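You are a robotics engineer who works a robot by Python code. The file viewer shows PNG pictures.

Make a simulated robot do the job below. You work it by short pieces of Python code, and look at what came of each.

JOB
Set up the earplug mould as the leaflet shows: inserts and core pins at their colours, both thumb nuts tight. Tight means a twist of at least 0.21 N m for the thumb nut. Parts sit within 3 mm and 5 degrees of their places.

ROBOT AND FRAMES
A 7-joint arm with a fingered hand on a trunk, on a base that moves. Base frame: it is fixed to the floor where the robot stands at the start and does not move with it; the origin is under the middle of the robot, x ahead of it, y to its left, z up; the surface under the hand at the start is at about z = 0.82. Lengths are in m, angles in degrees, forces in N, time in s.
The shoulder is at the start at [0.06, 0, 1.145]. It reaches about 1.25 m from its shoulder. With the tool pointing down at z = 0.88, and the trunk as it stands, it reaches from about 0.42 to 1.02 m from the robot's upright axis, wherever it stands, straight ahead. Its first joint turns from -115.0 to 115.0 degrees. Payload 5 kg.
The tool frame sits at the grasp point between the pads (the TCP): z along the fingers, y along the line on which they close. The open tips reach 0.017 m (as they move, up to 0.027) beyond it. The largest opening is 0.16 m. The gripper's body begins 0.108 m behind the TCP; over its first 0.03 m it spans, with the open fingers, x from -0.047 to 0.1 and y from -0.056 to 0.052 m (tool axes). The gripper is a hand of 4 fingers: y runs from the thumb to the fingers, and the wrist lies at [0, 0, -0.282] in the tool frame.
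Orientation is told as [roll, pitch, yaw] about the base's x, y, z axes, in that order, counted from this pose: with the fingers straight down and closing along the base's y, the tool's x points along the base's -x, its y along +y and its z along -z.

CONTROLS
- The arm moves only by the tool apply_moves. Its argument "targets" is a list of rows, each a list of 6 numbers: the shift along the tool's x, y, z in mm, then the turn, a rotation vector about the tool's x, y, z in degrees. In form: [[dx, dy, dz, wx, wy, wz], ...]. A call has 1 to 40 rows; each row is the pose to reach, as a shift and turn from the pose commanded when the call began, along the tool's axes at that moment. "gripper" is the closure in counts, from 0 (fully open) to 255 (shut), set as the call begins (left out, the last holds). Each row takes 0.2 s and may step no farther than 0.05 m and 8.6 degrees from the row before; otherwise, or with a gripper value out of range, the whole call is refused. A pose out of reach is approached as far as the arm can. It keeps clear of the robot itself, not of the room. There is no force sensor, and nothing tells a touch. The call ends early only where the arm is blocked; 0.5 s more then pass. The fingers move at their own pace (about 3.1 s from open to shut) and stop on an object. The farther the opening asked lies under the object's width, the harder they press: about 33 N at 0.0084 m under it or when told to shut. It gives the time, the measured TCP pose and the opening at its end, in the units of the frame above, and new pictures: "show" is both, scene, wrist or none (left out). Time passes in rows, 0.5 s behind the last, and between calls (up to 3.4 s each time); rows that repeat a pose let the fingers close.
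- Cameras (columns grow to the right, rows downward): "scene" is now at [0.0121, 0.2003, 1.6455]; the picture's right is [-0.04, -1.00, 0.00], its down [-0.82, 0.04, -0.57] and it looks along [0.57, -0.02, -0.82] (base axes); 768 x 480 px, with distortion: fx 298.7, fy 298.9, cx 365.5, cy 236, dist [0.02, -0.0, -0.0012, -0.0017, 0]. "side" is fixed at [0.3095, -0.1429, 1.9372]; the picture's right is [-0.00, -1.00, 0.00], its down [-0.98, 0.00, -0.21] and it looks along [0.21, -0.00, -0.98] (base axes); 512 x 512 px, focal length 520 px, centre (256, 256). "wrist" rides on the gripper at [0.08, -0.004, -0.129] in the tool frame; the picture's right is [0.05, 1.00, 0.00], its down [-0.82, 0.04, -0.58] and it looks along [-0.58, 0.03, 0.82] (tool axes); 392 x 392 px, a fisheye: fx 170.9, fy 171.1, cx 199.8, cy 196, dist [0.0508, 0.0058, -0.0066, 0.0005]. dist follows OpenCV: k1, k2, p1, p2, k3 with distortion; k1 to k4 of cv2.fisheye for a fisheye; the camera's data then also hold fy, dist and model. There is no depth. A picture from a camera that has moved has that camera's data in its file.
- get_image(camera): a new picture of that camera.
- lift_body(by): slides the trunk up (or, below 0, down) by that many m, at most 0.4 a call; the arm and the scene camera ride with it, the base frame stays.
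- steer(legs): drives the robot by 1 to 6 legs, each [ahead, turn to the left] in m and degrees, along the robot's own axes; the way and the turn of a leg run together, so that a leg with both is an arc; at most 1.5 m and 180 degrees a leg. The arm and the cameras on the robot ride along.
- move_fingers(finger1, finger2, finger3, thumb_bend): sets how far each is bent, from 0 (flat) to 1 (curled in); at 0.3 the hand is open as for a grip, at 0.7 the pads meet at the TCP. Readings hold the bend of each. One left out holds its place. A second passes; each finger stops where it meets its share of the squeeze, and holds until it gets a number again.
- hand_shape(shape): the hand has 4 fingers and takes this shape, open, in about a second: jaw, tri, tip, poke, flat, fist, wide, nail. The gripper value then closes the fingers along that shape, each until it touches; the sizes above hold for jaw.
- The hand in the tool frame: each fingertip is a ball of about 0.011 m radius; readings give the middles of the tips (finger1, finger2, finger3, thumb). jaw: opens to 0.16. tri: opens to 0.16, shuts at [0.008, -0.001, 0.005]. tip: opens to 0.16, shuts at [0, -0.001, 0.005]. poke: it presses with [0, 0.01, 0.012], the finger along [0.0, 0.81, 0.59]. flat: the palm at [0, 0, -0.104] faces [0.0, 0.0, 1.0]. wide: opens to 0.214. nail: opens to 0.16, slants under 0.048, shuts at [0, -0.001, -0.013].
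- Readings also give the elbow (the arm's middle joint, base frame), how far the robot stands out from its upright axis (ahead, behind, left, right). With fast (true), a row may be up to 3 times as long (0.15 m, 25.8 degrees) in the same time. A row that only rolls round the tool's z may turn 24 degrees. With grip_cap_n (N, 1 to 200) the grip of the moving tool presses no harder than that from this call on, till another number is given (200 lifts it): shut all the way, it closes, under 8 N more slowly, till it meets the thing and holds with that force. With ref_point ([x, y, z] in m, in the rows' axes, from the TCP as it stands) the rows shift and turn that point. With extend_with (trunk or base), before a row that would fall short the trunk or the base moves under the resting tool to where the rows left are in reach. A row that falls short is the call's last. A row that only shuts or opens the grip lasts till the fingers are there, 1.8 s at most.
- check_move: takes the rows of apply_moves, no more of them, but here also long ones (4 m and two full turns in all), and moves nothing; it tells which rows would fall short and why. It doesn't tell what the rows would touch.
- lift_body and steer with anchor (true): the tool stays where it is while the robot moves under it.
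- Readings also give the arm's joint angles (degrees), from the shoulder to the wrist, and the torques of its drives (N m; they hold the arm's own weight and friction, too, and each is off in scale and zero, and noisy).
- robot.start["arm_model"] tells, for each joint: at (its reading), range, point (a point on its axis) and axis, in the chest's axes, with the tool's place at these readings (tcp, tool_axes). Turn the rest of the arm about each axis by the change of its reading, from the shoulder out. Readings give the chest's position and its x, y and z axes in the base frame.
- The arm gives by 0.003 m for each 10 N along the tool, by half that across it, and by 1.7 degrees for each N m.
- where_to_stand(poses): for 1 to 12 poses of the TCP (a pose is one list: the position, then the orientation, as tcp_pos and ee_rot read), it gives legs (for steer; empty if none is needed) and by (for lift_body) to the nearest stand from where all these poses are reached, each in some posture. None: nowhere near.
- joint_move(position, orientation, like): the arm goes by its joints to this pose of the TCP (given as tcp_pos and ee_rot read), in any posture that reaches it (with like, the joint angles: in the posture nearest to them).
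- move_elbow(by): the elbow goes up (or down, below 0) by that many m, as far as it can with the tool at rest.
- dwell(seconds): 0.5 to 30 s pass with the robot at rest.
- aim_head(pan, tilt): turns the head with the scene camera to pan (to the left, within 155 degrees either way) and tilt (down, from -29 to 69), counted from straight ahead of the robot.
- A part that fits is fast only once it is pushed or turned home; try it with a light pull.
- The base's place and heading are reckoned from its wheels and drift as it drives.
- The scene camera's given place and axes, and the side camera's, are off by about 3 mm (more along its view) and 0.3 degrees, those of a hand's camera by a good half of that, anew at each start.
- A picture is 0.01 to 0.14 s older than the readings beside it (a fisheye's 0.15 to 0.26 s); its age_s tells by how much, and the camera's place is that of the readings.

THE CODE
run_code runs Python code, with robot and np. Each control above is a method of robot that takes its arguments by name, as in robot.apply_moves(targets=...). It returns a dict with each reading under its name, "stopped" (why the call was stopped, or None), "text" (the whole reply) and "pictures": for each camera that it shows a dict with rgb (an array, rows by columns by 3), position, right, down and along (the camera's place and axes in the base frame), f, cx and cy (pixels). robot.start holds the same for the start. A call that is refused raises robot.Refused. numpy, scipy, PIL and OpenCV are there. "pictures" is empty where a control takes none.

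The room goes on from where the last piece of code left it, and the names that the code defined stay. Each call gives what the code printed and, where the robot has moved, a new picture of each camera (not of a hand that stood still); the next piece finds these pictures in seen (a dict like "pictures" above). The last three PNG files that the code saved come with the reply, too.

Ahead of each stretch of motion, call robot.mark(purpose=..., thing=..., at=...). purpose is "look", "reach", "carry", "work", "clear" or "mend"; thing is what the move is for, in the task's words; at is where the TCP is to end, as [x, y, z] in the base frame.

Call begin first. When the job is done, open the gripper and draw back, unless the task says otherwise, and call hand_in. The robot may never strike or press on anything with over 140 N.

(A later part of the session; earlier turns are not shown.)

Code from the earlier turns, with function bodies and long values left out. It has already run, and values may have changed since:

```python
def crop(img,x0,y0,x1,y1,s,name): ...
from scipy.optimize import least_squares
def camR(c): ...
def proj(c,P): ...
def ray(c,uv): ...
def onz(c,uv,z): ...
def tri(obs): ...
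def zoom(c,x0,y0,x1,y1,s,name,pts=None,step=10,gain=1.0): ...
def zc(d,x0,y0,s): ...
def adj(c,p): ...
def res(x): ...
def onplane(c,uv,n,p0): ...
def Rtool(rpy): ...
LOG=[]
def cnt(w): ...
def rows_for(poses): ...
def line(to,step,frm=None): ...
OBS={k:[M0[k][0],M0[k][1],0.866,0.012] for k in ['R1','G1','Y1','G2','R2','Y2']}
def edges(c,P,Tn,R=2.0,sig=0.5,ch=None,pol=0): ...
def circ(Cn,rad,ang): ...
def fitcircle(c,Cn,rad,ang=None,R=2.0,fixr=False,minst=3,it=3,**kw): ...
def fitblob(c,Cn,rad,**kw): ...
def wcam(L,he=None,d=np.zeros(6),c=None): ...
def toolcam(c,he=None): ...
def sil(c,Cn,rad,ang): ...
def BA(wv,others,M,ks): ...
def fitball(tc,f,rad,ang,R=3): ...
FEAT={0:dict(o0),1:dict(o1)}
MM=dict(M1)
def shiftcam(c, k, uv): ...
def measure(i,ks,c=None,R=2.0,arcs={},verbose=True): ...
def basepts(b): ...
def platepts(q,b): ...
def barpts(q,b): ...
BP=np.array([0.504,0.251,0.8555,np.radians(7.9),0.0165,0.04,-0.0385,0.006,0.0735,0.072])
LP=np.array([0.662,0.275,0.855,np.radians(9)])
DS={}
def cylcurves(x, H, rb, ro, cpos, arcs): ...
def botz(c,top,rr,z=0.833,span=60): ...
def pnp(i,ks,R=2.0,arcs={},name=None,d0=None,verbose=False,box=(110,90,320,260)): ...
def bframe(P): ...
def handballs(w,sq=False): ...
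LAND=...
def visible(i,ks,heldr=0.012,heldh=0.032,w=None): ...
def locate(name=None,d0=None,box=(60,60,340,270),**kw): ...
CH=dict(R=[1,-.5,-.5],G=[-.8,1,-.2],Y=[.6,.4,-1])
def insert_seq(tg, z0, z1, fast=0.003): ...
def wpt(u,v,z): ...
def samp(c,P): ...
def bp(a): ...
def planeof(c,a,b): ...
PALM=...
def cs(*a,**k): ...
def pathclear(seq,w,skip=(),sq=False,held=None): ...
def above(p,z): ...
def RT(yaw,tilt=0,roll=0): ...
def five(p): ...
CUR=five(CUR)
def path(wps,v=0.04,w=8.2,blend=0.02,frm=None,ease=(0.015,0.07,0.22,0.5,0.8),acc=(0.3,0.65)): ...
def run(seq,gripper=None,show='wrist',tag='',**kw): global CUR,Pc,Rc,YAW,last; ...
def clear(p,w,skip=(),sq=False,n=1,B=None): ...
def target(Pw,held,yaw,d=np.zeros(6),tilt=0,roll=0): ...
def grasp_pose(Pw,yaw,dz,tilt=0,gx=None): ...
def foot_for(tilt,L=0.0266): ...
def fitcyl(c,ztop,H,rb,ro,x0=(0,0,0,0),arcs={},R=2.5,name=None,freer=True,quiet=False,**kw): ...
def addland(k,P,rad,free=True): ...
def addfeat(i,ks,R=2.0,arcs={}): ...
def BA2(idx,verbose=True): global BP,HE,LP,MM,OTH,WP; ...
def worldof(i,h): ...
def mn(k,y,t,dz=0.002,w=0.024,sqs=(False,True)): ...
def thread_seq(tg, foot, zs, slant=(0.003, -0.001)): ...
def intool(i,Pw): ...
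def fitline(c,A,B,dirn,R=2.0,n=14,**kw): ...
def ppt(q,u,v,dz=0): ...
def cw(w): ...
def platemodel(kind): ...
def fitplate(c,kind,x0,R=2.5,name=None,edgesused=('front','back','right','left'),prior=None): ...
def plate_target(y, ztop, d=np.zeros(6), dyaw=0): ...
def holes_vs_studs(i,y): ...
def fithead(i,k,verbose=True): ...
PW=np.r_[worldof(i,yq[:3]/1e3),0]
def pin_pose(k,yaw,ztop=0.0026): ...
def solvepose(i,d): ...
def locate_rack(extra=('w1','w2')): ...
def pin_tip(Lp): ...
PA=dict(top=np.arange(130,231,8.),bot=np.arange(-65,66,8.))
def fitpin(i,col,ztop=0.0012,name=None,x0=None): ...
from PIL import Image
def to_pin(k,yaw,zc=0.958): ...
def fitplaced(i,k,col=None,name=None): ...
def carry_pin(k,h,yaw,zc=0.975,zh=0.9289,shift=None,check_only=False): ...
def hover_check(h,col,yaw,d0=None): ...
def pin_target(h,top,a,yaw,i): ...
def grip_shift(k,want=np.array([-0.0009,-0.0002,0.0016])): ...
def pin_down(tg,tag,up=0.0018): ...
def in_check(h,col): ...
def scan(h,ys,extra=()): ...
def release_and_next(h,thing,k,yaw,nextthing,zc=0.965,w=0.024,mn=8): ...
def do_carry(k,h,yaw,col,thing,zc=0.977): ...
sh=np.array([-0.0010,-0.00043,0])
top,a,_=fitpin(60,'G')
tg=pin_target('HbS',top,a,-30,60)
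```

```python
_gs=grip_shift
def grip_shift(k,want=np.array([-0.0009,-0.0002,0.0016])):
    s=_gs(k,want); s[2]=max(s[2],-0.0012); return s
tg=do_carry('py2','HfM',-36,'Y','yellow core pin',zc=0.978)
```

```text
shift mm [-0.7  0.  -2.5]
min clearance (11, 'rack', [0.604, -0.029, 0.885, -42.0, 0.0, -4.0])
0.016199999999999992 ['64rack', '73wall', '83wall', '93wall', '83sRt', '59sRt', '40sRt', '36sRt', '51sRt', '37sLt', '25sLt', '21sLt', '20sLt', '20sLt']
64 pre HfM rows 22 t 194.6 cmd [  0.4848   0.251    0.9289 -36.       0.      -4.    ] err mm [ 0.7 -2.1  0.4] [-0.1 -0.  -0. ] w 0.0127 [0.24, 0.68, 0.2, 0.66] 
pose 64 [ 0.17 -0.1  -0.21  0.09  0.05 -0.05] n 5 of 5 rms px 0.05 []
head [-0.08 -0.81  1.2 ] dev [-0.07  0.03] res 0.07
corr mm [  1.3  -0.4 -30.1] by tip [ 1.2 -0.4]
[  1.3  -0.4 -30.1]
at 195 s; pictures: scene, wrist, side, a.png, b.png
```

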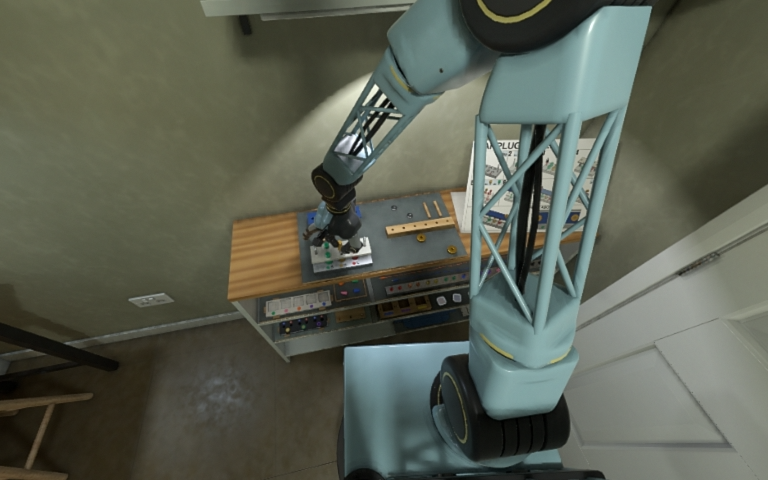

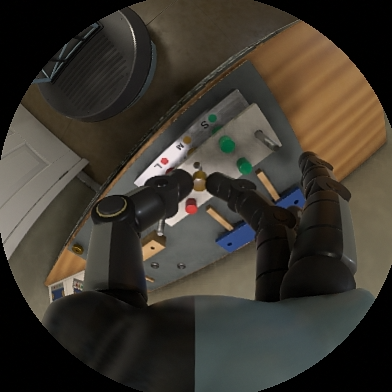

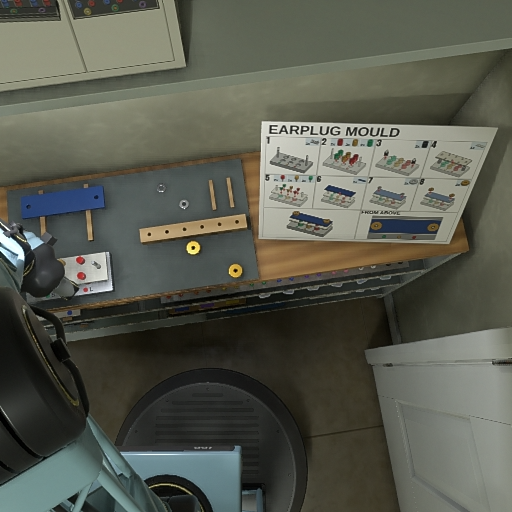

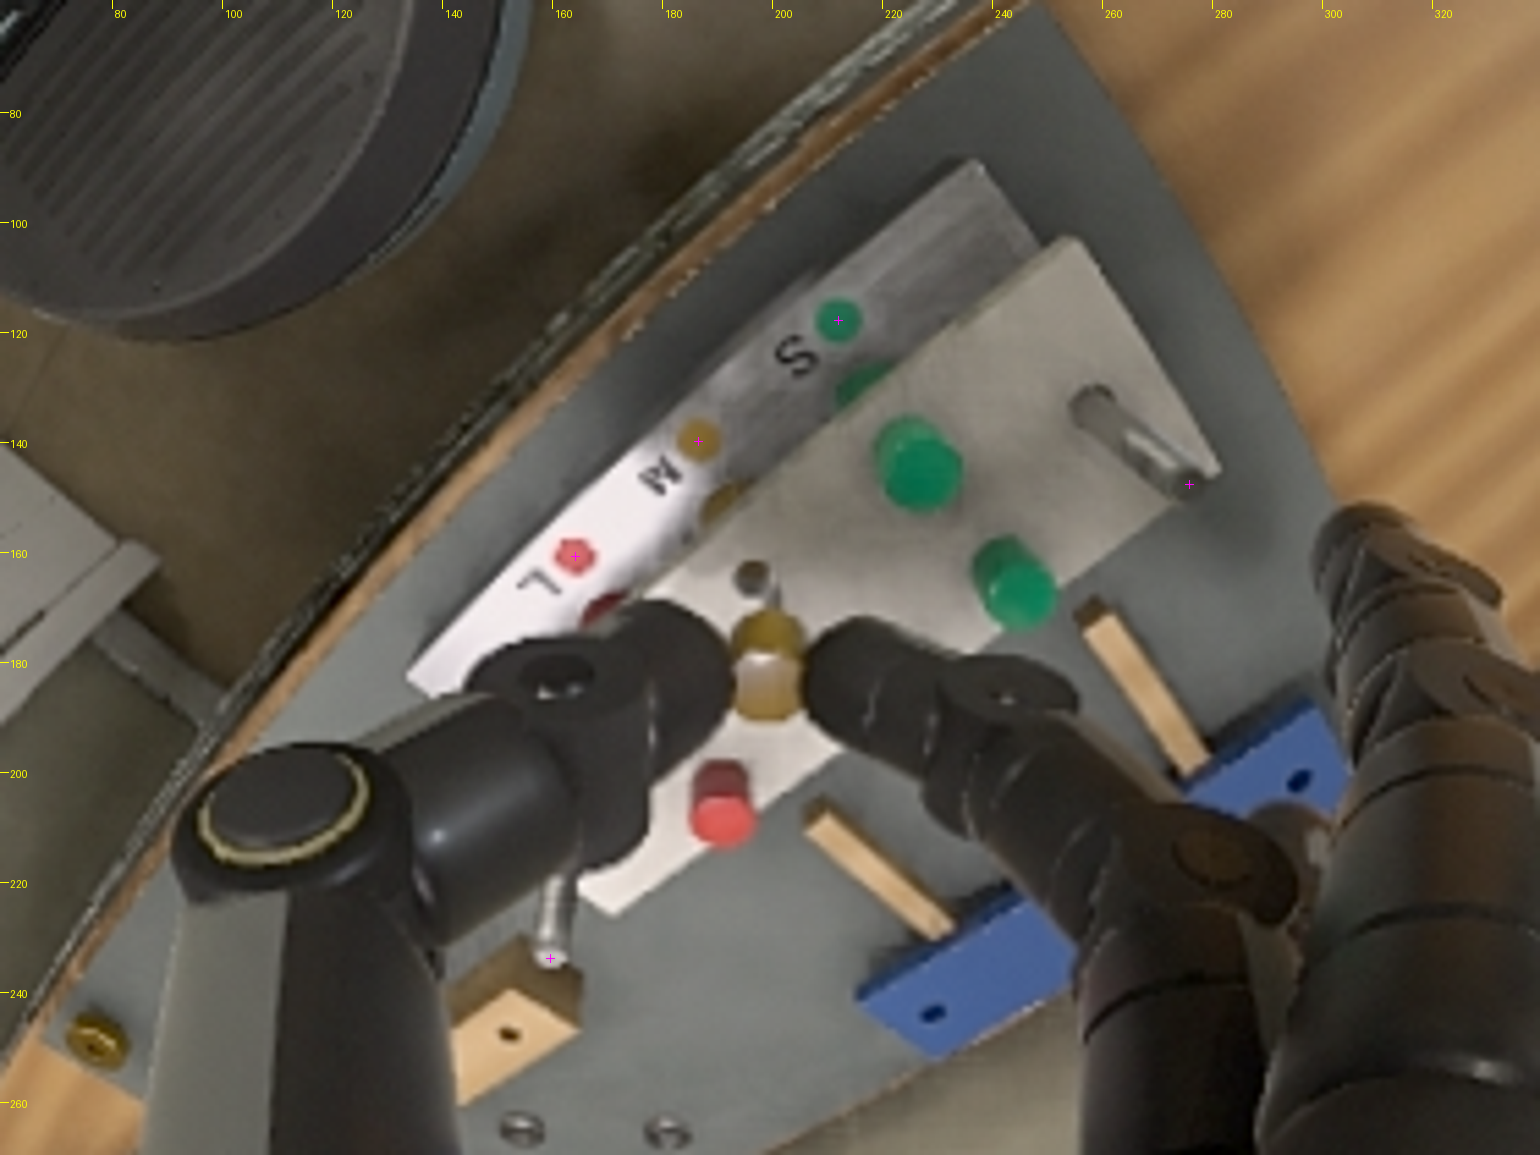

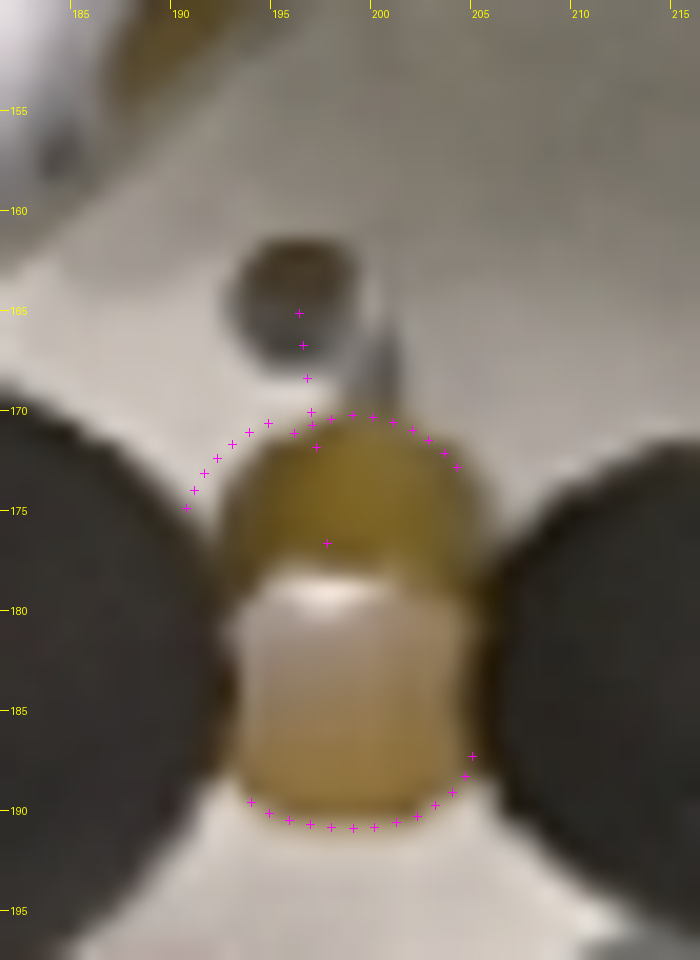

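```python
i=64; c=LOG[i]['r']['pictures']['wrist']; tc=toolcam(c); ax=LOG[i]['R'].T@np.array([0,0,-1.])
img=c['rgb'].astype(int)
np.set_printoptions(linewidth=200)
print('cols',list(range(192,206)))
for rr in range(160,173): print(rr,img[rr,192:206].mean(1).round().astype(int))
for j in (52,60,44):
    im=LOG[j]['r']['pictures']['wrist']['rgb'].astype(int); print(j)
    for rr in range(166,171): print(rr,im[rr,192:206].mean(1).round().astype(int))
ztop=0.0022
y=np.array([-0.8,-0.7,0,1.5])
cur=lambda y:cylcurves([y[0]/1e3,y[1]/1e3,ztop,ax[0]*.014+y[2]/1e3,ax[1]*.014+y[3]/1e3],.014,0,.0072,tc['position'],PA)
for it in range(4):
    P,Tn=cur(y); uv,n,st=edges(tc,P,Tn,R=1.5 if it==0 else 1.1,ch=CH['Y']); wt=np.minimum(st/np.median(st),1)
    s=least_squares(lambda y:np.r_[wt*((proj(tc,cur(y)[0])-uv)*n).sum(1),y[2]*1,(y[3]-1.5)*0.3],y,loss='soft_l1',f_scale=.2); y=s.x
print(y,np.median(abs(s.fun)))
top=np.array([y[0]/1e3,y[1]/1e3,ztop]); a=ax*.014+[y[2]/1e3,y[3]/1e3,0]; a/=np.linalg.norm(a)
pts=proj(tc,[top+a*l for l in(0.014,0.024,0.028,0.032,0.036,0.04)])
zoom(c,182,150,217,198,20,'b.png',pts=np.vstack([uv,pts]),gain=1.3,step=5)
```

```text
cols [192, 193, 194, 195, 196, 197, 198, 199, 200, 201, 202, 203, 204, 205]
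160 [116 122 122 116 113 112 110 107 105 100 100 100 101  98]
161 [120 123 124 116 109 107 107 104 102  98 100 103 104 102]
162 [129 129 104  51  35  34  50  80 106 104 106 108 107 107]
163 [150 132  58  35  36  38  38  60 107 105 110 107 108 108]
164 [156 102  51  38  38  37  39  68 122 108 112 114 115 119]
165 [162 100  58  51  46  46  53  78 127 110 121 121 123 124]
166 [170 126  64  49  46  52  66  86 108  93 126 126 125 127]
167 [174 163 106  55  46  53  75  96  87  73 120 130 128 129]
168 [178 182 161 114 104 107 108 100  77  64 114 133 132 130]
169 [178 181 187 191 194 190 150  92  73  64 114 135 135 133]
170 [179 181 185 183 182 170 129  83  74  66 110 134 134 136]
171 [177 184 186 153 130  88  60  69  75  75  87 120 133 140]
172 [183 187 138  65  52  55  61  69  73  71  69  66  79 121]
52
166 [194 160  57  34  43  54  47  37  72 183 183 183 186 186]
167 [197 183  97  69  77  82  68  62 114 187 182 183 186 187]
168 [197 202 165 105  98 100  98 121 179 187 185 185 187 188]
169 [196 200 209 117  93  95 111 155 204 189 189 186 187 187]
170 [194 195 207 124  93  90  88 119 196 193 193 189 190 190]
60
166 [147  90  46  43  42  70 115 147 149 151 149 149 154 152]
167 [178 155 114 114 101  98 113 138 154 151 149 151 156 158]
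168 [182 189 183 184 144  97  80 102 149 158 153 153 159 162]
169 [173 177 182 178 112  77  71  86 137 165 161 162 161 146]
170 [171 175 179 177 111  78  75  83 124 170 166 160 137  92]
44
166 [153 152 153 131 103  88  91 108 126 116 118 117 123 128]
167 [152 152 166 165 122 100 100 108 122 115 117 117 121 128]
168 [155 151 161 160 105  86  87  90 114 121 119 121 123 125]
169 [158 155 158 160 107  85  85  86 109 123 123 125 127 118]
170 [163 155 159 167 108  83  83  85 104 118 125 129 131 104]
[-0.7809 -0.6654 -0.3125  1.3308] 0.08324890827838721
at 195 s; pictures: b.png
```

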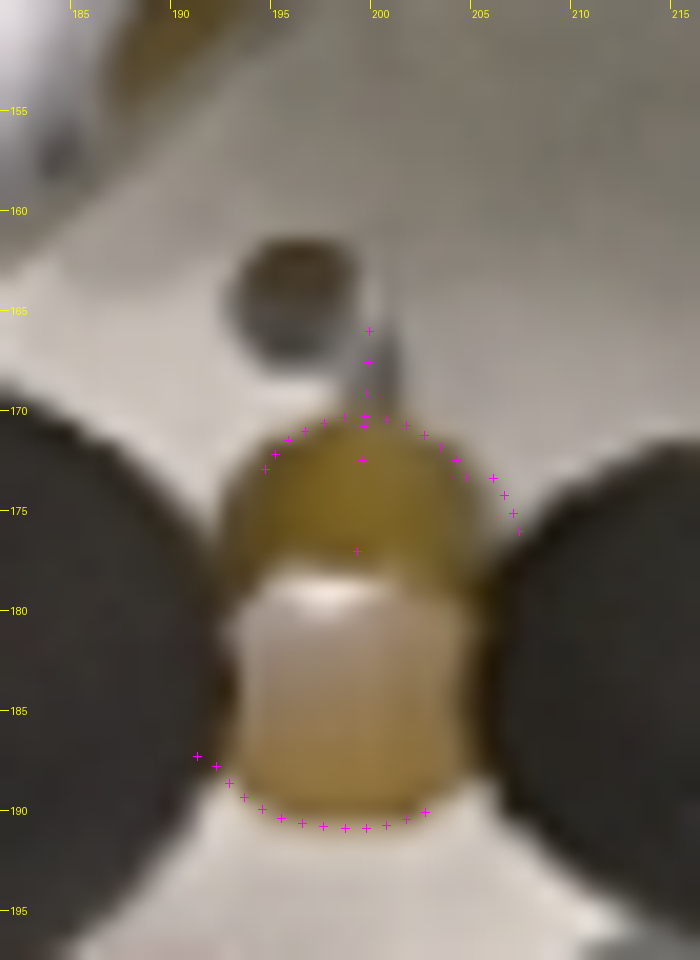

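```python
a=ax*.014+[-0.0001,0.00148,0]; a/=np.linalg.norm(a); print(a)
P,rr,e,uv=fitcircle(wcam(LOG[64],d=DS[64]),MM['HfM'],0.004,R=1.4); print(((P-MM['HfM'])*1e3).round(2),rr,e)
RL=1.5
print(RT(-36,0,RL)@a)
tt=target(MM['HfM']+[0,0,0.004],top+a*0.037,-36,DS[64],roll=RL); tg=target(MM['HfM'],top+a*0.014,-36,DS[64],roll=RL); print(tt,tg,CUR)
print(cs(tg+np.r_[0,0,0.002,0,0,0],0.025,n=4),cs(tg+np.r_[0,0,0.002,0,0,0],0.0144,sq=True,n=4))
```

```text
[-0.0072  0.036   0.9993]
[-0.07 -0.33  0.  ] 0.003848616649738406 0.14768075655766577
[ 0.0116  0.0038 -0.9999]
[  0.4851   0.2508   0.9267 -36.       0.       1.5   ] [  0.4854   0.2509   0.8998 -36.       0.       1.5   ] [  0.4848   0.251    0.9289 -36.       0.      -4.    ]
1plate/4pHbS/6pHbM/8pHfS 1plate/6pHbM/8pHbS/9sLt
at 195 s; pictures: none, as the robot has not moved
```

```python
tt[1]-=0.0002; tg[1]-=0.0002
robot.mark(purpose='carry',thing='yellow core pin',at=[round(float(x),4) for x in tg[:3]])
r=run([CUR+(tt-CUR)*t for t in(0.4,0.8,1)],tag='py2 upright')
i=len(LOG)-1; d=locate(None,d0=DS[64],heldr=0.0072,heldh=0.036,w=0.0144)
c=LOG[i]['r']['pictures']['wrist']; tc=toolcam(c)
pts=proj(tc,[top+a*l for l in(0.014,0.024,0.028,0.032,0.037,0.041)])
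zoom(c,182,150,217,198,20,'b.png',pts=np.vstack([pts,proj(wcam(LOG[i],d=d),[MM['HfM']])]),gain=1.3,step=5)
print(((worldof(i,top+a*0.037)-MM['HfM'])*1e3).round(1))
```

```text
65 py2 upright rows 3 t 195.5 cmd [  0.4851   0.2506   0.9267 -36.       0.       1.5   ] err mm [-0.3  1.2  0.5] [-0.1 -0.2  0.1] w 0.0127 [0.24, 0.68, 0.2, 0.66] 
pose 65 [-0.02  0.27 -1.36  0.18 -0.12 -0.02] n 5 of 5 rms px 0.06 []
[-0.1  0.2  2.6]
at 196 s; pictures: scene, wrist, side, b.png
```

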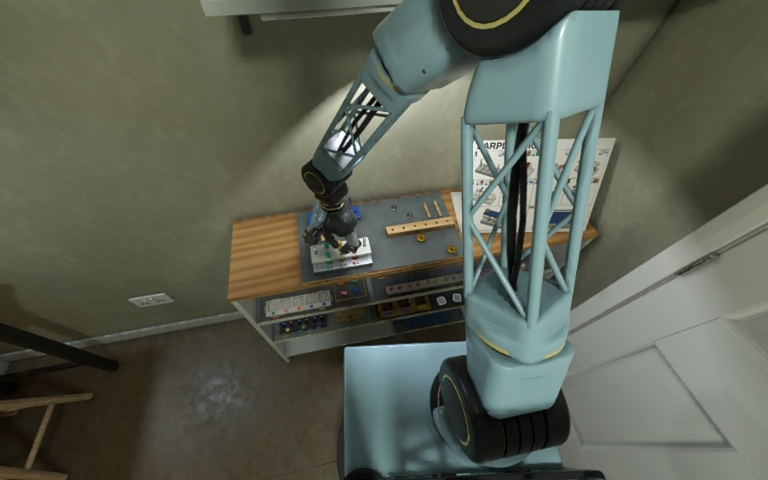

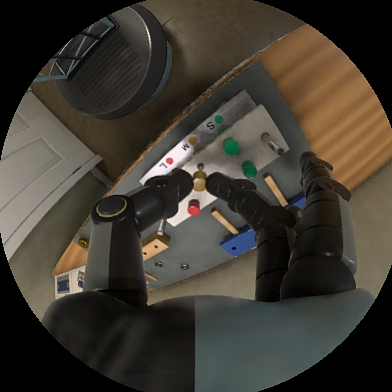

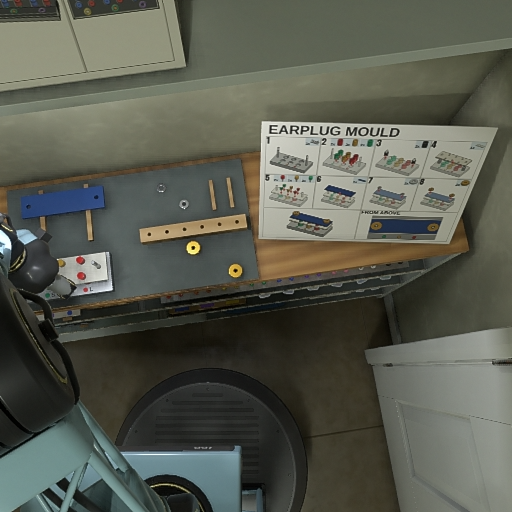

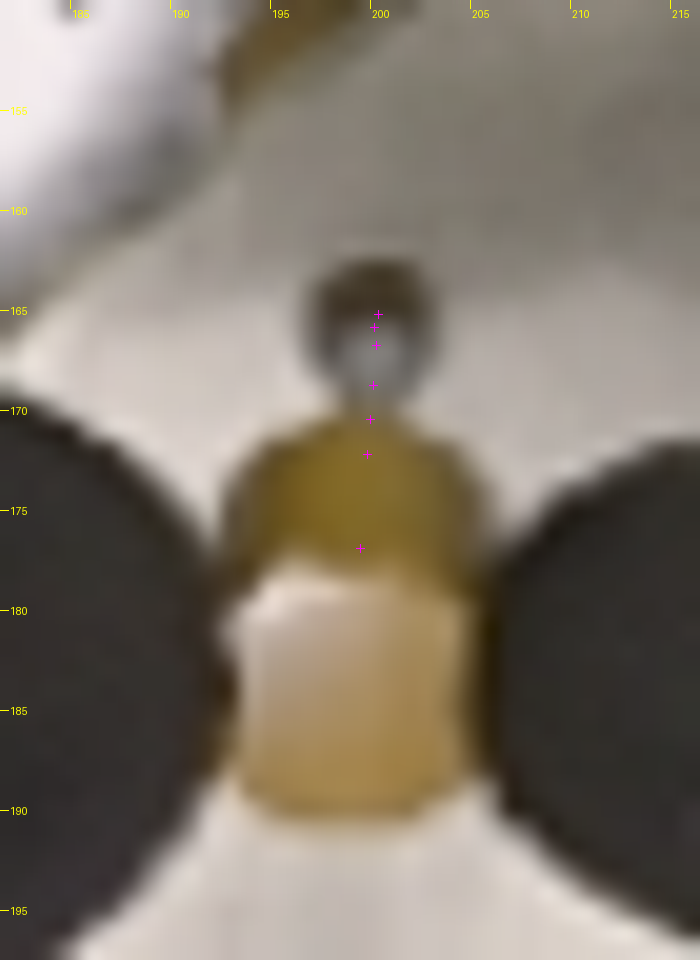

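```python
z1=tg[2]+0.0030
seq=[np.r_[tt[:2]+(tg-tt)[:2]*k/7,z,tg[3:]] for k,z in enumerate((0.9250,0.9222,0.9180,0.9128,0.9078,0.9046,z1+0.0005,z1))]
r=run(seq,tag='py2 in')
i=len(LOG)-1; LAND.discard('HfM'); d=locate('a.png',d0=DS[65],heldr=0.0072,heldh=0.014,w=0.0144)
print(((worldof(i,top+a*0.014)-MM['HfM'])*1e3).round(1))
c=LOG[i]['r']['pictures']['wrist']; tc=toolcam(c)
zoom(c,182,150,217,198,20,'b.png',pts=proj(tc,[top,top+a*0.014]),gain=1.3,step=5)
```

```text
66 py2 in rows 8 t 197.2 cmd [  0.4854   0.2507   0.9028 -36.       0.       1.5   ] err mm [1.3 0.5 0.3] [-0.1 -0.2  0.1] w 0.0127 [0.24, 0.68, 0.2, 0.66] 
pose 66 [ 0.06  0.38  0.16 -0.09 -0.11 -0.03] n 5 of 5 rms px 0.09 []
[-0.1  0.2  3.2]
at 197 s; pictures: scene, wrist, side, a.png, b.png
```

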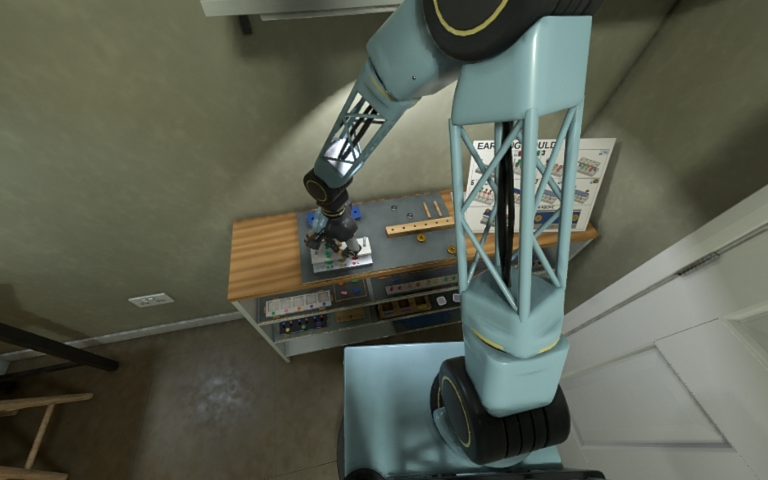

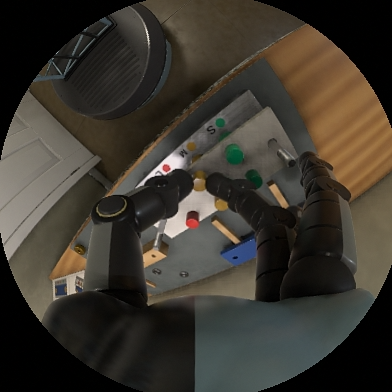

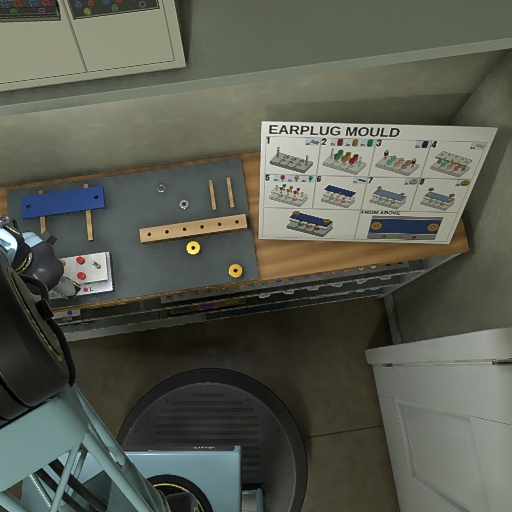

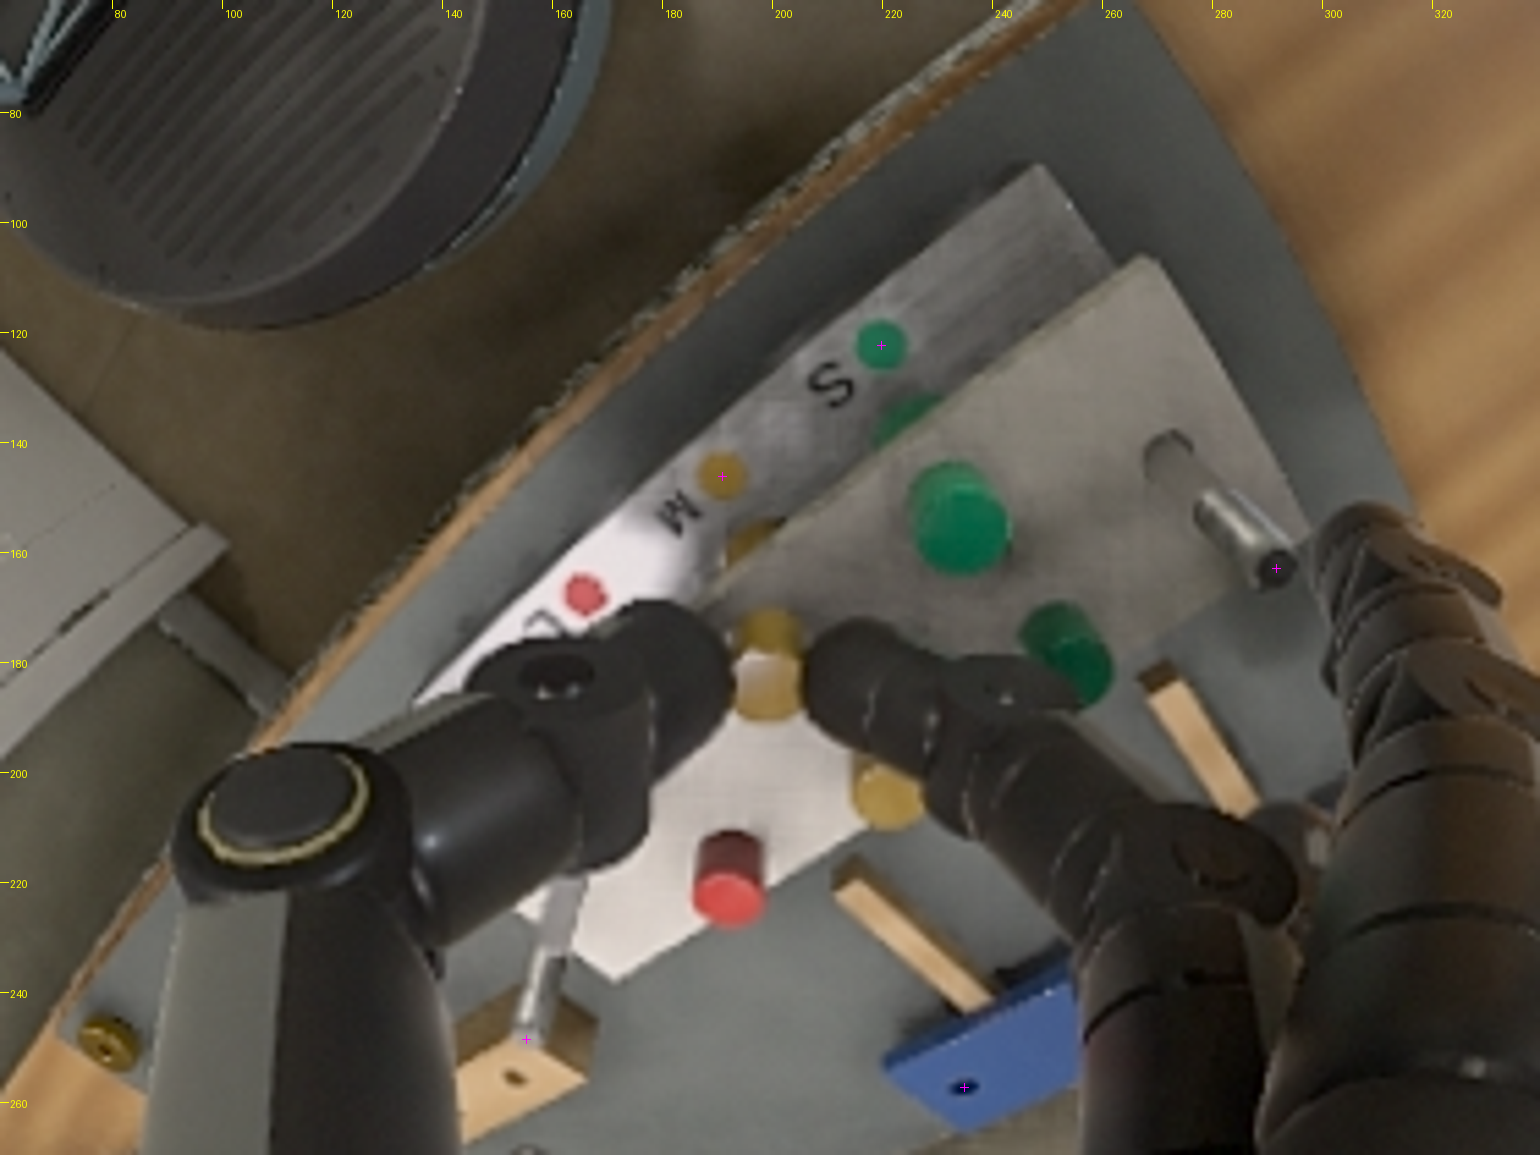

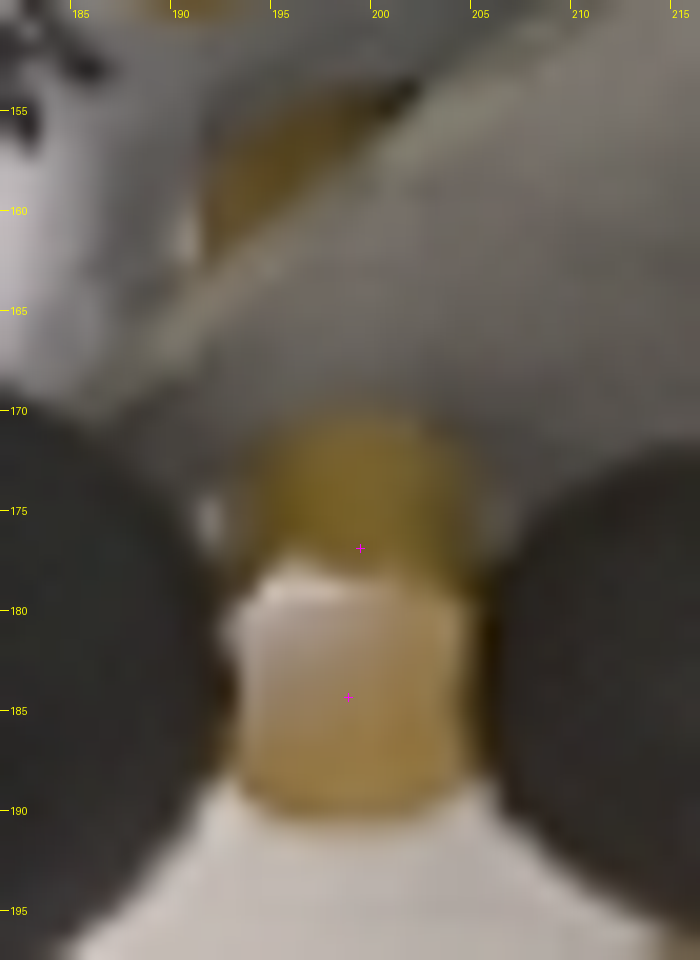

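```python
for i in range(34,43):
    L=LOG[i]; r_=L['r']; print(i,L['tag'],L['P'].round(4),round(L['yaw'],2),r_['time_s'],r_['grip_width'],r_['bend'], {k:v for k,v in r_.items() if 'tip' in k})
Image.fromarray(np.hstack([LOG[j]['r']['pictures']['wrist']['rgb'] for j in (37,38)])).resize((1568,784),Image.LANCZOS).save('a.png')
Image.fromarray(np.hstack([LOG[j]['r']['pictures']['wrist']['rgb'] for j in (39,41)])).resize((1568,784),Image.LANCZOS).save('b.png')
print(last['text'])
```

```text
34 ease sp [0.4931 0.3252 0.9215] -84.0 103.7 0.016 [0.16, 0.68, 0.26, 0.66] {'fingertips': [[0.0302, 0.1061, -0.0001], [0.0003, 0.0156, 0.0044], [-0.0301, 0.0962, 0.0036], [-0.0005, -0.0195, 0.0025]]}
35 down sL [0.4931 0.3252 0.8765] -84.0 105.3 0.016 [0.16, 0.68, 0.26, 0.66] {'fingertips': [[0.0302, 0.1061, -0.0001], [0.0003, 0.0156, 0.0044], [-0.0301, 0.0962, 0.0036], [-0.0005, -0.0195, 0.0025]]}
36 over white [0.5946 0.2642 0.895 ] 8.31 112.4 0.1601 [0.02, 0.3, 0.01, 0.3] {'fingertips': [[0.0303, 0.1235, -0.0147], [-0.0001, 0.0904, 0.0068], [-0.0301, 0.125, -0.0153], [0.0007, -0.0922, 0.0037]]}
37 at white [0.5949 0.2638 0.8475] 8.28 114.9 0.1913 [0.18, 0.18, 0.18, 0.05] {'fingertips': [[0.0296, 0.106, -0.0043], [-0.0004, 0.1055, -0.0044], [-0.029, 0.1064, -0.0039], [-0.0003, -0.1089, -0.0065]]}
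38 lift white [0.5949 0.2638 0.865 ] 8.28 117.3 0.1801 [0.23, 0.23, 0.23, 0.2] {'fingertips': [[0.0301, 0.1001, -0.0003], [0.0001, 0.1, 0.0011], [-0.0302, 0.1001, 0.001], [0.0008, -0.0993, 0.0001]]}
39 pre white [0.5034 0.2507 0.9336] 8.41 120.0 0.1812 [0.23, 0.23, 0.23, 0.2] {'fingertips': [[0.0301, 0.1001, -0.0003], [0.0001, 0.1, 0.0011], [-0.0302, 0.1001, 0.001], [0.0008, -0.0993, 0.0001]]}
40 on white [0.5036 0.251  0.9183] 8.61 121.9 0.1802 [0.23, 0.23, 0.23, 0.2] {'fingertips': [[0.0301, 0.1001, -0.0003], [0.0001, 0.1, 0.0011], [-0.0296, 0.0997, 0.0012], [0.0008, -0.0993, 0.0001]]}
41 low white [0.5032 0.2511 0.9045] 8.31 123.6 0.1804 [0.23, 0.24, 0.24, 0.2] {'fingertips': [[0.0301, 0.1001, -0.0003], [0.0001, 0.1, 0.0011], [-0.0306, 0.0989, 0.0005], [0.0008, -0.0993, 0.0001]]}
42 off white [0.5032 0.2511 0.945 ] 8.31 126.1 0.1978 [0.16, 0.16, 0.16, 0.0] {'fingertips': [[0.0295, 0.1091, -0.0056], [-0.0001, 0.1095, -0.0061], [-0.0303, 0.1086, -0.0058], [0.0011, -0.1102, -0.0089]]}
time_s: 197.2
tcp_pos: [0.4867, 0.2512, 0.9031]
ee_rot: [-1.5, -0.2, -35.9]
grip_width: 0.0127
shape: tip
bend: [0.24, 0.68, 0.2, 0.66]
fingertips: [[0.031, 0.0974, 0.0044], [0.0001, 0.0139, 0.0075], [-0.0299, 0.1021, 0.0023], [-0.0001, -0.0179, 0.0035]]
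joint angles: [-9.4, 27.6, 24.9, 127.6, -23.8, 30.6, -1.1]
joint torques: [0.26, -28.43, 4.87, -10.23, 0.08, 0.15, -0.23]
elbow: [0.3197, 0.0616, 1.5711]
joints allow a turn about the tool's z of: [260.0, -210.0]
trunk travel left (down, up): [-0.5, 0.49]
robot x, y, heading: [-0.0016, -0.0015, -0.0]
stands out: [0.588, 0.31, 0.365, 0.35]
chest position: [-0.0002, 0.0016, 1.1439]
chest axes: [[1.0, 0.0, -0.0002], [0.0, 1.0, -0.0002], [0.0002, 0.0002, 1.0]]
head pan, tilt: [-2.5, 55.0]
at 197 s; pictures: a.png, b.png
```

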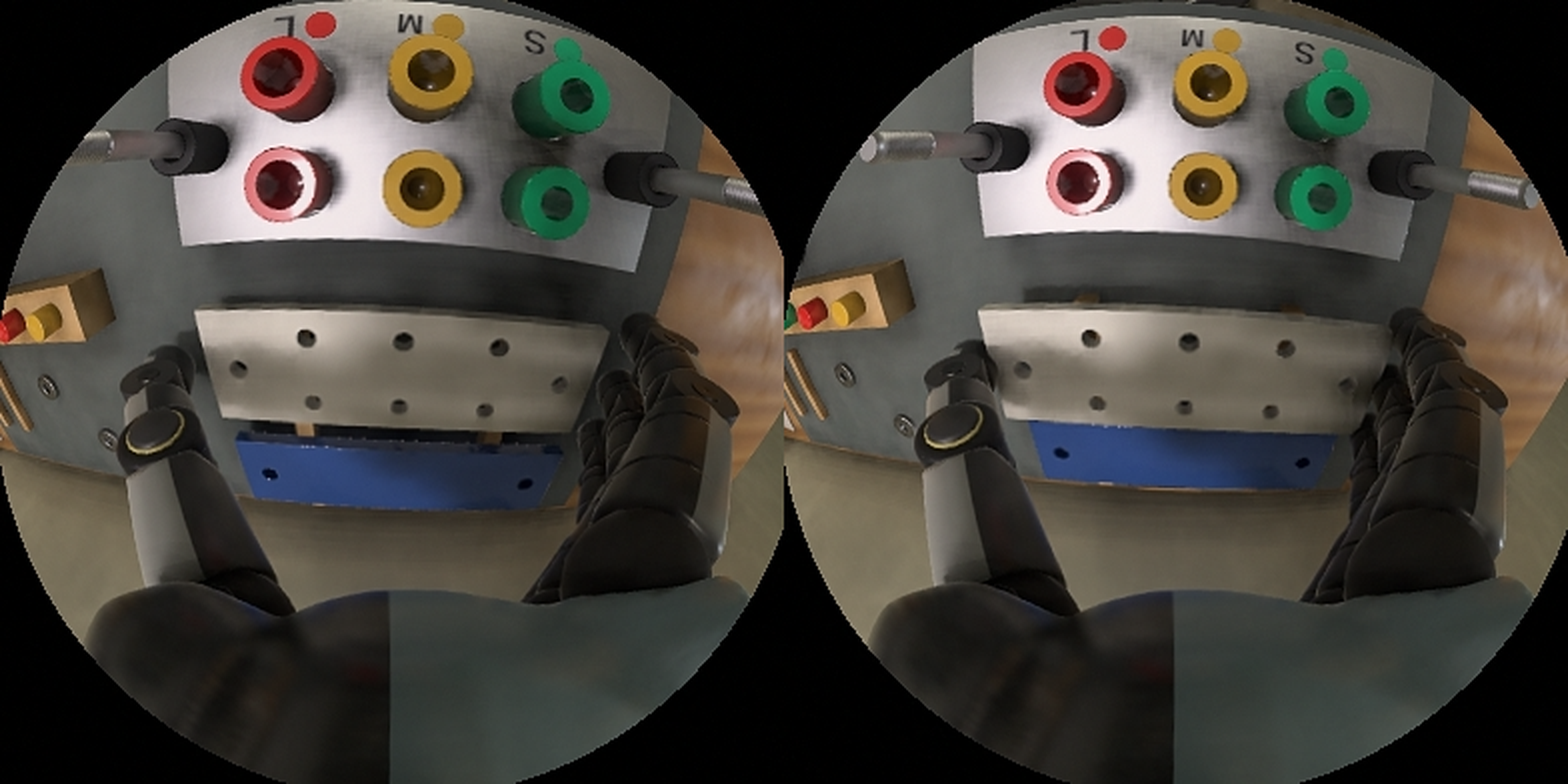

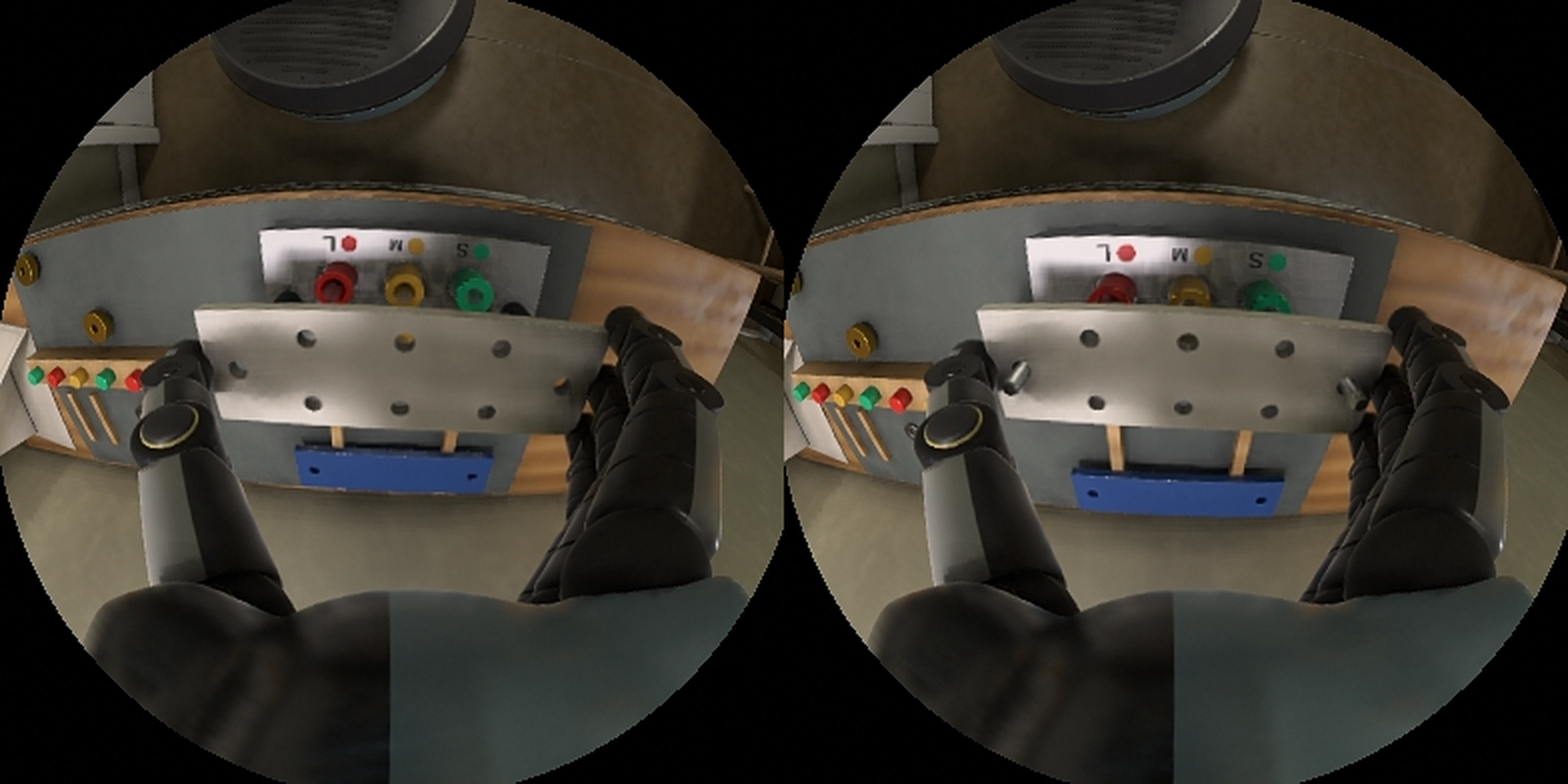

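```python
for i,L in enumerate(LOG):
    W=L['P']+L['R']@np.array([0,0,-0.282]); Pm=L['P']+PALM[:18,:3]@L['R'].T
    uw=bframe(W)[0] if np.ndim(bframe(W))==1 else bframe(W)[0,0]
    if uw>0.10 or bframe(Pm)[:,0].max()>0.16: print(i,L['tag'],'wrist u',round(uw,3),'palm u',round(bframe(Pm)[:,0].max()+0.012,3),'yaw',round(L['yaw'],1),L['r']['joint_angles'] if 'joint_angles' in L['r'] else '')
print(list(last.keys()))
am=robot.start['arm_model']; print(am)
print(bframe(np.array([LP[:3]])))
```

```text
7 at G2 wrist u 0.128 palm u 0.186 yaw 20.0 
14 at Y2 wrist u 0.122 palm u 0.216 yaw 15.0 
20 at R2 wrist u 0.135 palm u 0.216 yaw 12.5 
21 grip R2 wrist u 0.135 palm u 0.216 yaw 12.5 
['stopped', 'text', 'time_s', 'tcp_pos', 'ee_rot', 'grip_width', 'shape', 'bend', 'fingertips', 'joint angles', 'joint torques', 'elbow', "joints allow a turn about the tool's z of", 'trunk travel left (down, up)', 'robot x, y, heading', 'stands out', 'chest position', 'chest axes', 'head pan, tilt', 'pictures']
{'at': [-8.21, 6.08, 10.38, 122.5, -1.49, 51.53, -70.54], 'range': [[-112.0, 112.0], [-18.0, 155.0], [-147.0, 147.0], [2.0, 147.0], [-164.0, 164.0], [-115.0, 115.0], [-172.0, 172.0]], 'point': [[0.0599, -0.0001, -0.0999], [0.0599, -0.0001, 0.0001], [0.0756, 0.0021, 0.149], [0.1529, 0.0211, 0.492], [0.2875, 0.0674, 0.4341], [0.5189, 0.149, 0.2392], [0.519, 0.1489, 0.1692]], 'axis': [[0.0, 0.0001, -1.0], [-0.1429, 0.9897, 0.0001], [0.1047, 0.015, 0.9944], [-0.3179, 0.9479, 0.0192], [0.7385, 0.2603, -0.622], [-0.3333, 0.9428, -0.0012], [0.0006, -0.0011, -1.0]], 'slides': [False, False, False, False, False, False, False], 'tcp': [0.5191, 0.1487, -0.0425], 'tool_axes': [[-1.0, -0.0001, -0.0006], [-0.0001, 1.0, -0.0011], [0.0006, -0.0011, -1.0]]}
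[[0.1628 0.0011]]
at 197 s; pictures: none, as the robot has not moved
```

```python
for j in (37,38,39,40,41):
    fitplate(LOG[j]['r']['pictures']['wrist'],'white',np.array([0,0,-4.5,0,0,0.]))
for j in (48,52,64,61):
    c=wcam(LOG[j],d=DS[j])
    for k in('blR','blL'):
        if k in FEAT.get(j,{}): print(j,k,(np.array(FEAT[j][k])-proj(c,[MM[k]])[0]).round(2))
print(RT(8.2,3,0)@np.array([0,0,-0.282]))
```

```text
white in tool [-0.41  0.47 -4.03 -0.38 -0.17 -0.14  0.05  0.06] res 0.08
white in tool [ 0.05  1.06 -5.39 -0.44 -0.01 -0.02  0.    0.06] res 0.1
white in tool [ 0.1   0.86 -5.64 -0.5  -0.43  0.03  0.06 -0.  ] res 0.09
white in tool [ 0.06  0.65 -5.32 -0.36 -0.08  0.06  0.09 -0.02] res 0.09
white in tool [ 0.08  0.54 -5.37 -0.51  0.33  0.01  0.08 -0.  ] res 0.09
48 blR [-0.03 -0.07]
48 blL [-0.02 -0.02]
52 blL [ 0.01 -0.02]
61 blR [ 0.03 -0.03]
[-0.0146 -0.0021  0.2816]
at 197 s; pictures: none, as the robot has not moved
```

```python
MM['pHfM']=np.r_[MM['HfM'][:2],0.8976]; OBS['pHfM']=[MM['HfM'][0],MM['HfM'][1],0.8976,0.0072]
TB=3.0; YB=np.degrees(LP[3])
def bar_pose(Ptop,yaw,held,tilt=TB): return np.r_[np.array(Ptop)-RT(yaw,tilt,0)@np.array(held),yaw,tilt,0]
gb=bar_pose(LP[:3],YB,[0,0.0003,-0.0030]); print(gb)
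ov=above(gb,0.893)
seq=path([above(CUR,0.972),above(ov,0.962),ov],blend=[0.025,0.04],acc=(0.5,0.85))
a_=CUR; t=0
for s_ in seq:
    out=[]
    for f in(.25,.5,.75,1):
        out.append(clear(a_+(s_-a_)*f,min(0.16,0.025+0.055*(t+0.2*f)),skip=('plate','pHfM'))[0])
    t+=0.2; a_=s_; print(s_.round(4),min(out))
```

```text
[0.6642 0.2765 0.8484 8.1786 3.     0.    ]
[  0.4854   0.2507   0.9209 -36.       0.       1.5   ] (6, 'pHbS')
[  0.4857   0.2508   0.9517 -35.9335   0.0045   1.4977] (17, 'pHbS')
[  0.5089   0.2541   0.9706 -30.195    0.3942   1.3029] (39, 'sLt')
[  0.5389   0.2584   0.969  -22.7782   0.8978   1.0511] (39, 'sRt')
[  0.5689   0.2628   0.9673 -15.3636   1.4013   0.7993] (40, 'sRt')
[ 0.5989  0.2671  0.9657 -7.9512  1.9047  0.5477] (54, 'sRt')
[ 0.6289  0.2714  0.9638 -0.5409  2.4079  0.2961] (47, 'wall')
[0.6578 0.2755 0.9499 6.5895 2.8921 0.054 ] (32, 'wall')
[0.6642 0.2765 0.9222 8.1786 3.     0.    ] (26, 'wall')
[0.6642 0.2765 0.9041 8.1786 3.     0.    ] (26, 'wall')
[0.6642 0.2765 0.8961 8.1786 3.     0.    ] (26, 'wall')
[0.6642 0.2765 0.8935 8.1786 3.     0.    ] (25, 'blue')
[0.6642 0.2765 0.893  8.1786 3.     0.    ] (24, 'blue')
at 197 s; pictures: none, as the robot has not moved
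```

```python
robot.mark(purpose='clear',thing='yellow core pin',at=[round(float(x),4) for x in CUR[:3]])
run([CUR.copy()],gripper=cnt(0.023),tag='free HfM')
robot.mark(purpose='reach',thing='blue clamp bar',at=[round(float(x),4) for x in gb[:3]])
r=run(seq,gripper=0,tag='over blue')
i=len(LOG)-1
d=pnp(i,['blR','blL','sRt','sLt','dR','dY','dG'][:4]); 
c=wcam(LOG[i],d=d)
pts=[]
for h,col in(('HfL','R'),('HfM','Y'),('HfS','G'),('HbL','R'),('HbM','Y'),('HbS','G')):
    print(proj(c,[MM['p'+h]]).round(1)); pts+=list(proj(c,[MM['p'+h]]))
zoom(c,60,0,340,230,5,'a.png',pts=pts,gain=1.2,step=20)
```

```text
67 free HfM rows 1 t 198.8 cmd [  0.4854   0.2507   0.9028 -36.       0.       1.5   ] err mm [1.3 0.2 0.5] [-0.1 -0.1  0.1] w 0.023 [0.06, 0.64, 0.04, 0.64] 
68 over blue rows 13 t 201.7 cmd [0.6642 0.2765 0.893  8.1786 3.     0.    ] err mm [ 2. -1.  0.] [-0.2  0.1 -0.2] w 0.1599 [0.01, 0.3, 0.01, 0.28] 
pose 68 [-0.71  0.34  0.2   0.12  0.04 -0.15] n 2 of 4 rms px 0.03 ['sRt', 'sLt']
[[147.4 -47.7]]
[[212.7 -50. ]]
[[276.3 -38.3]]
[[143.5  -9.5]]
[[210.1 -11.6]]
[[274.9  -0.5]]
at 202 s; pictures: scene, wrist, side, a.png
```

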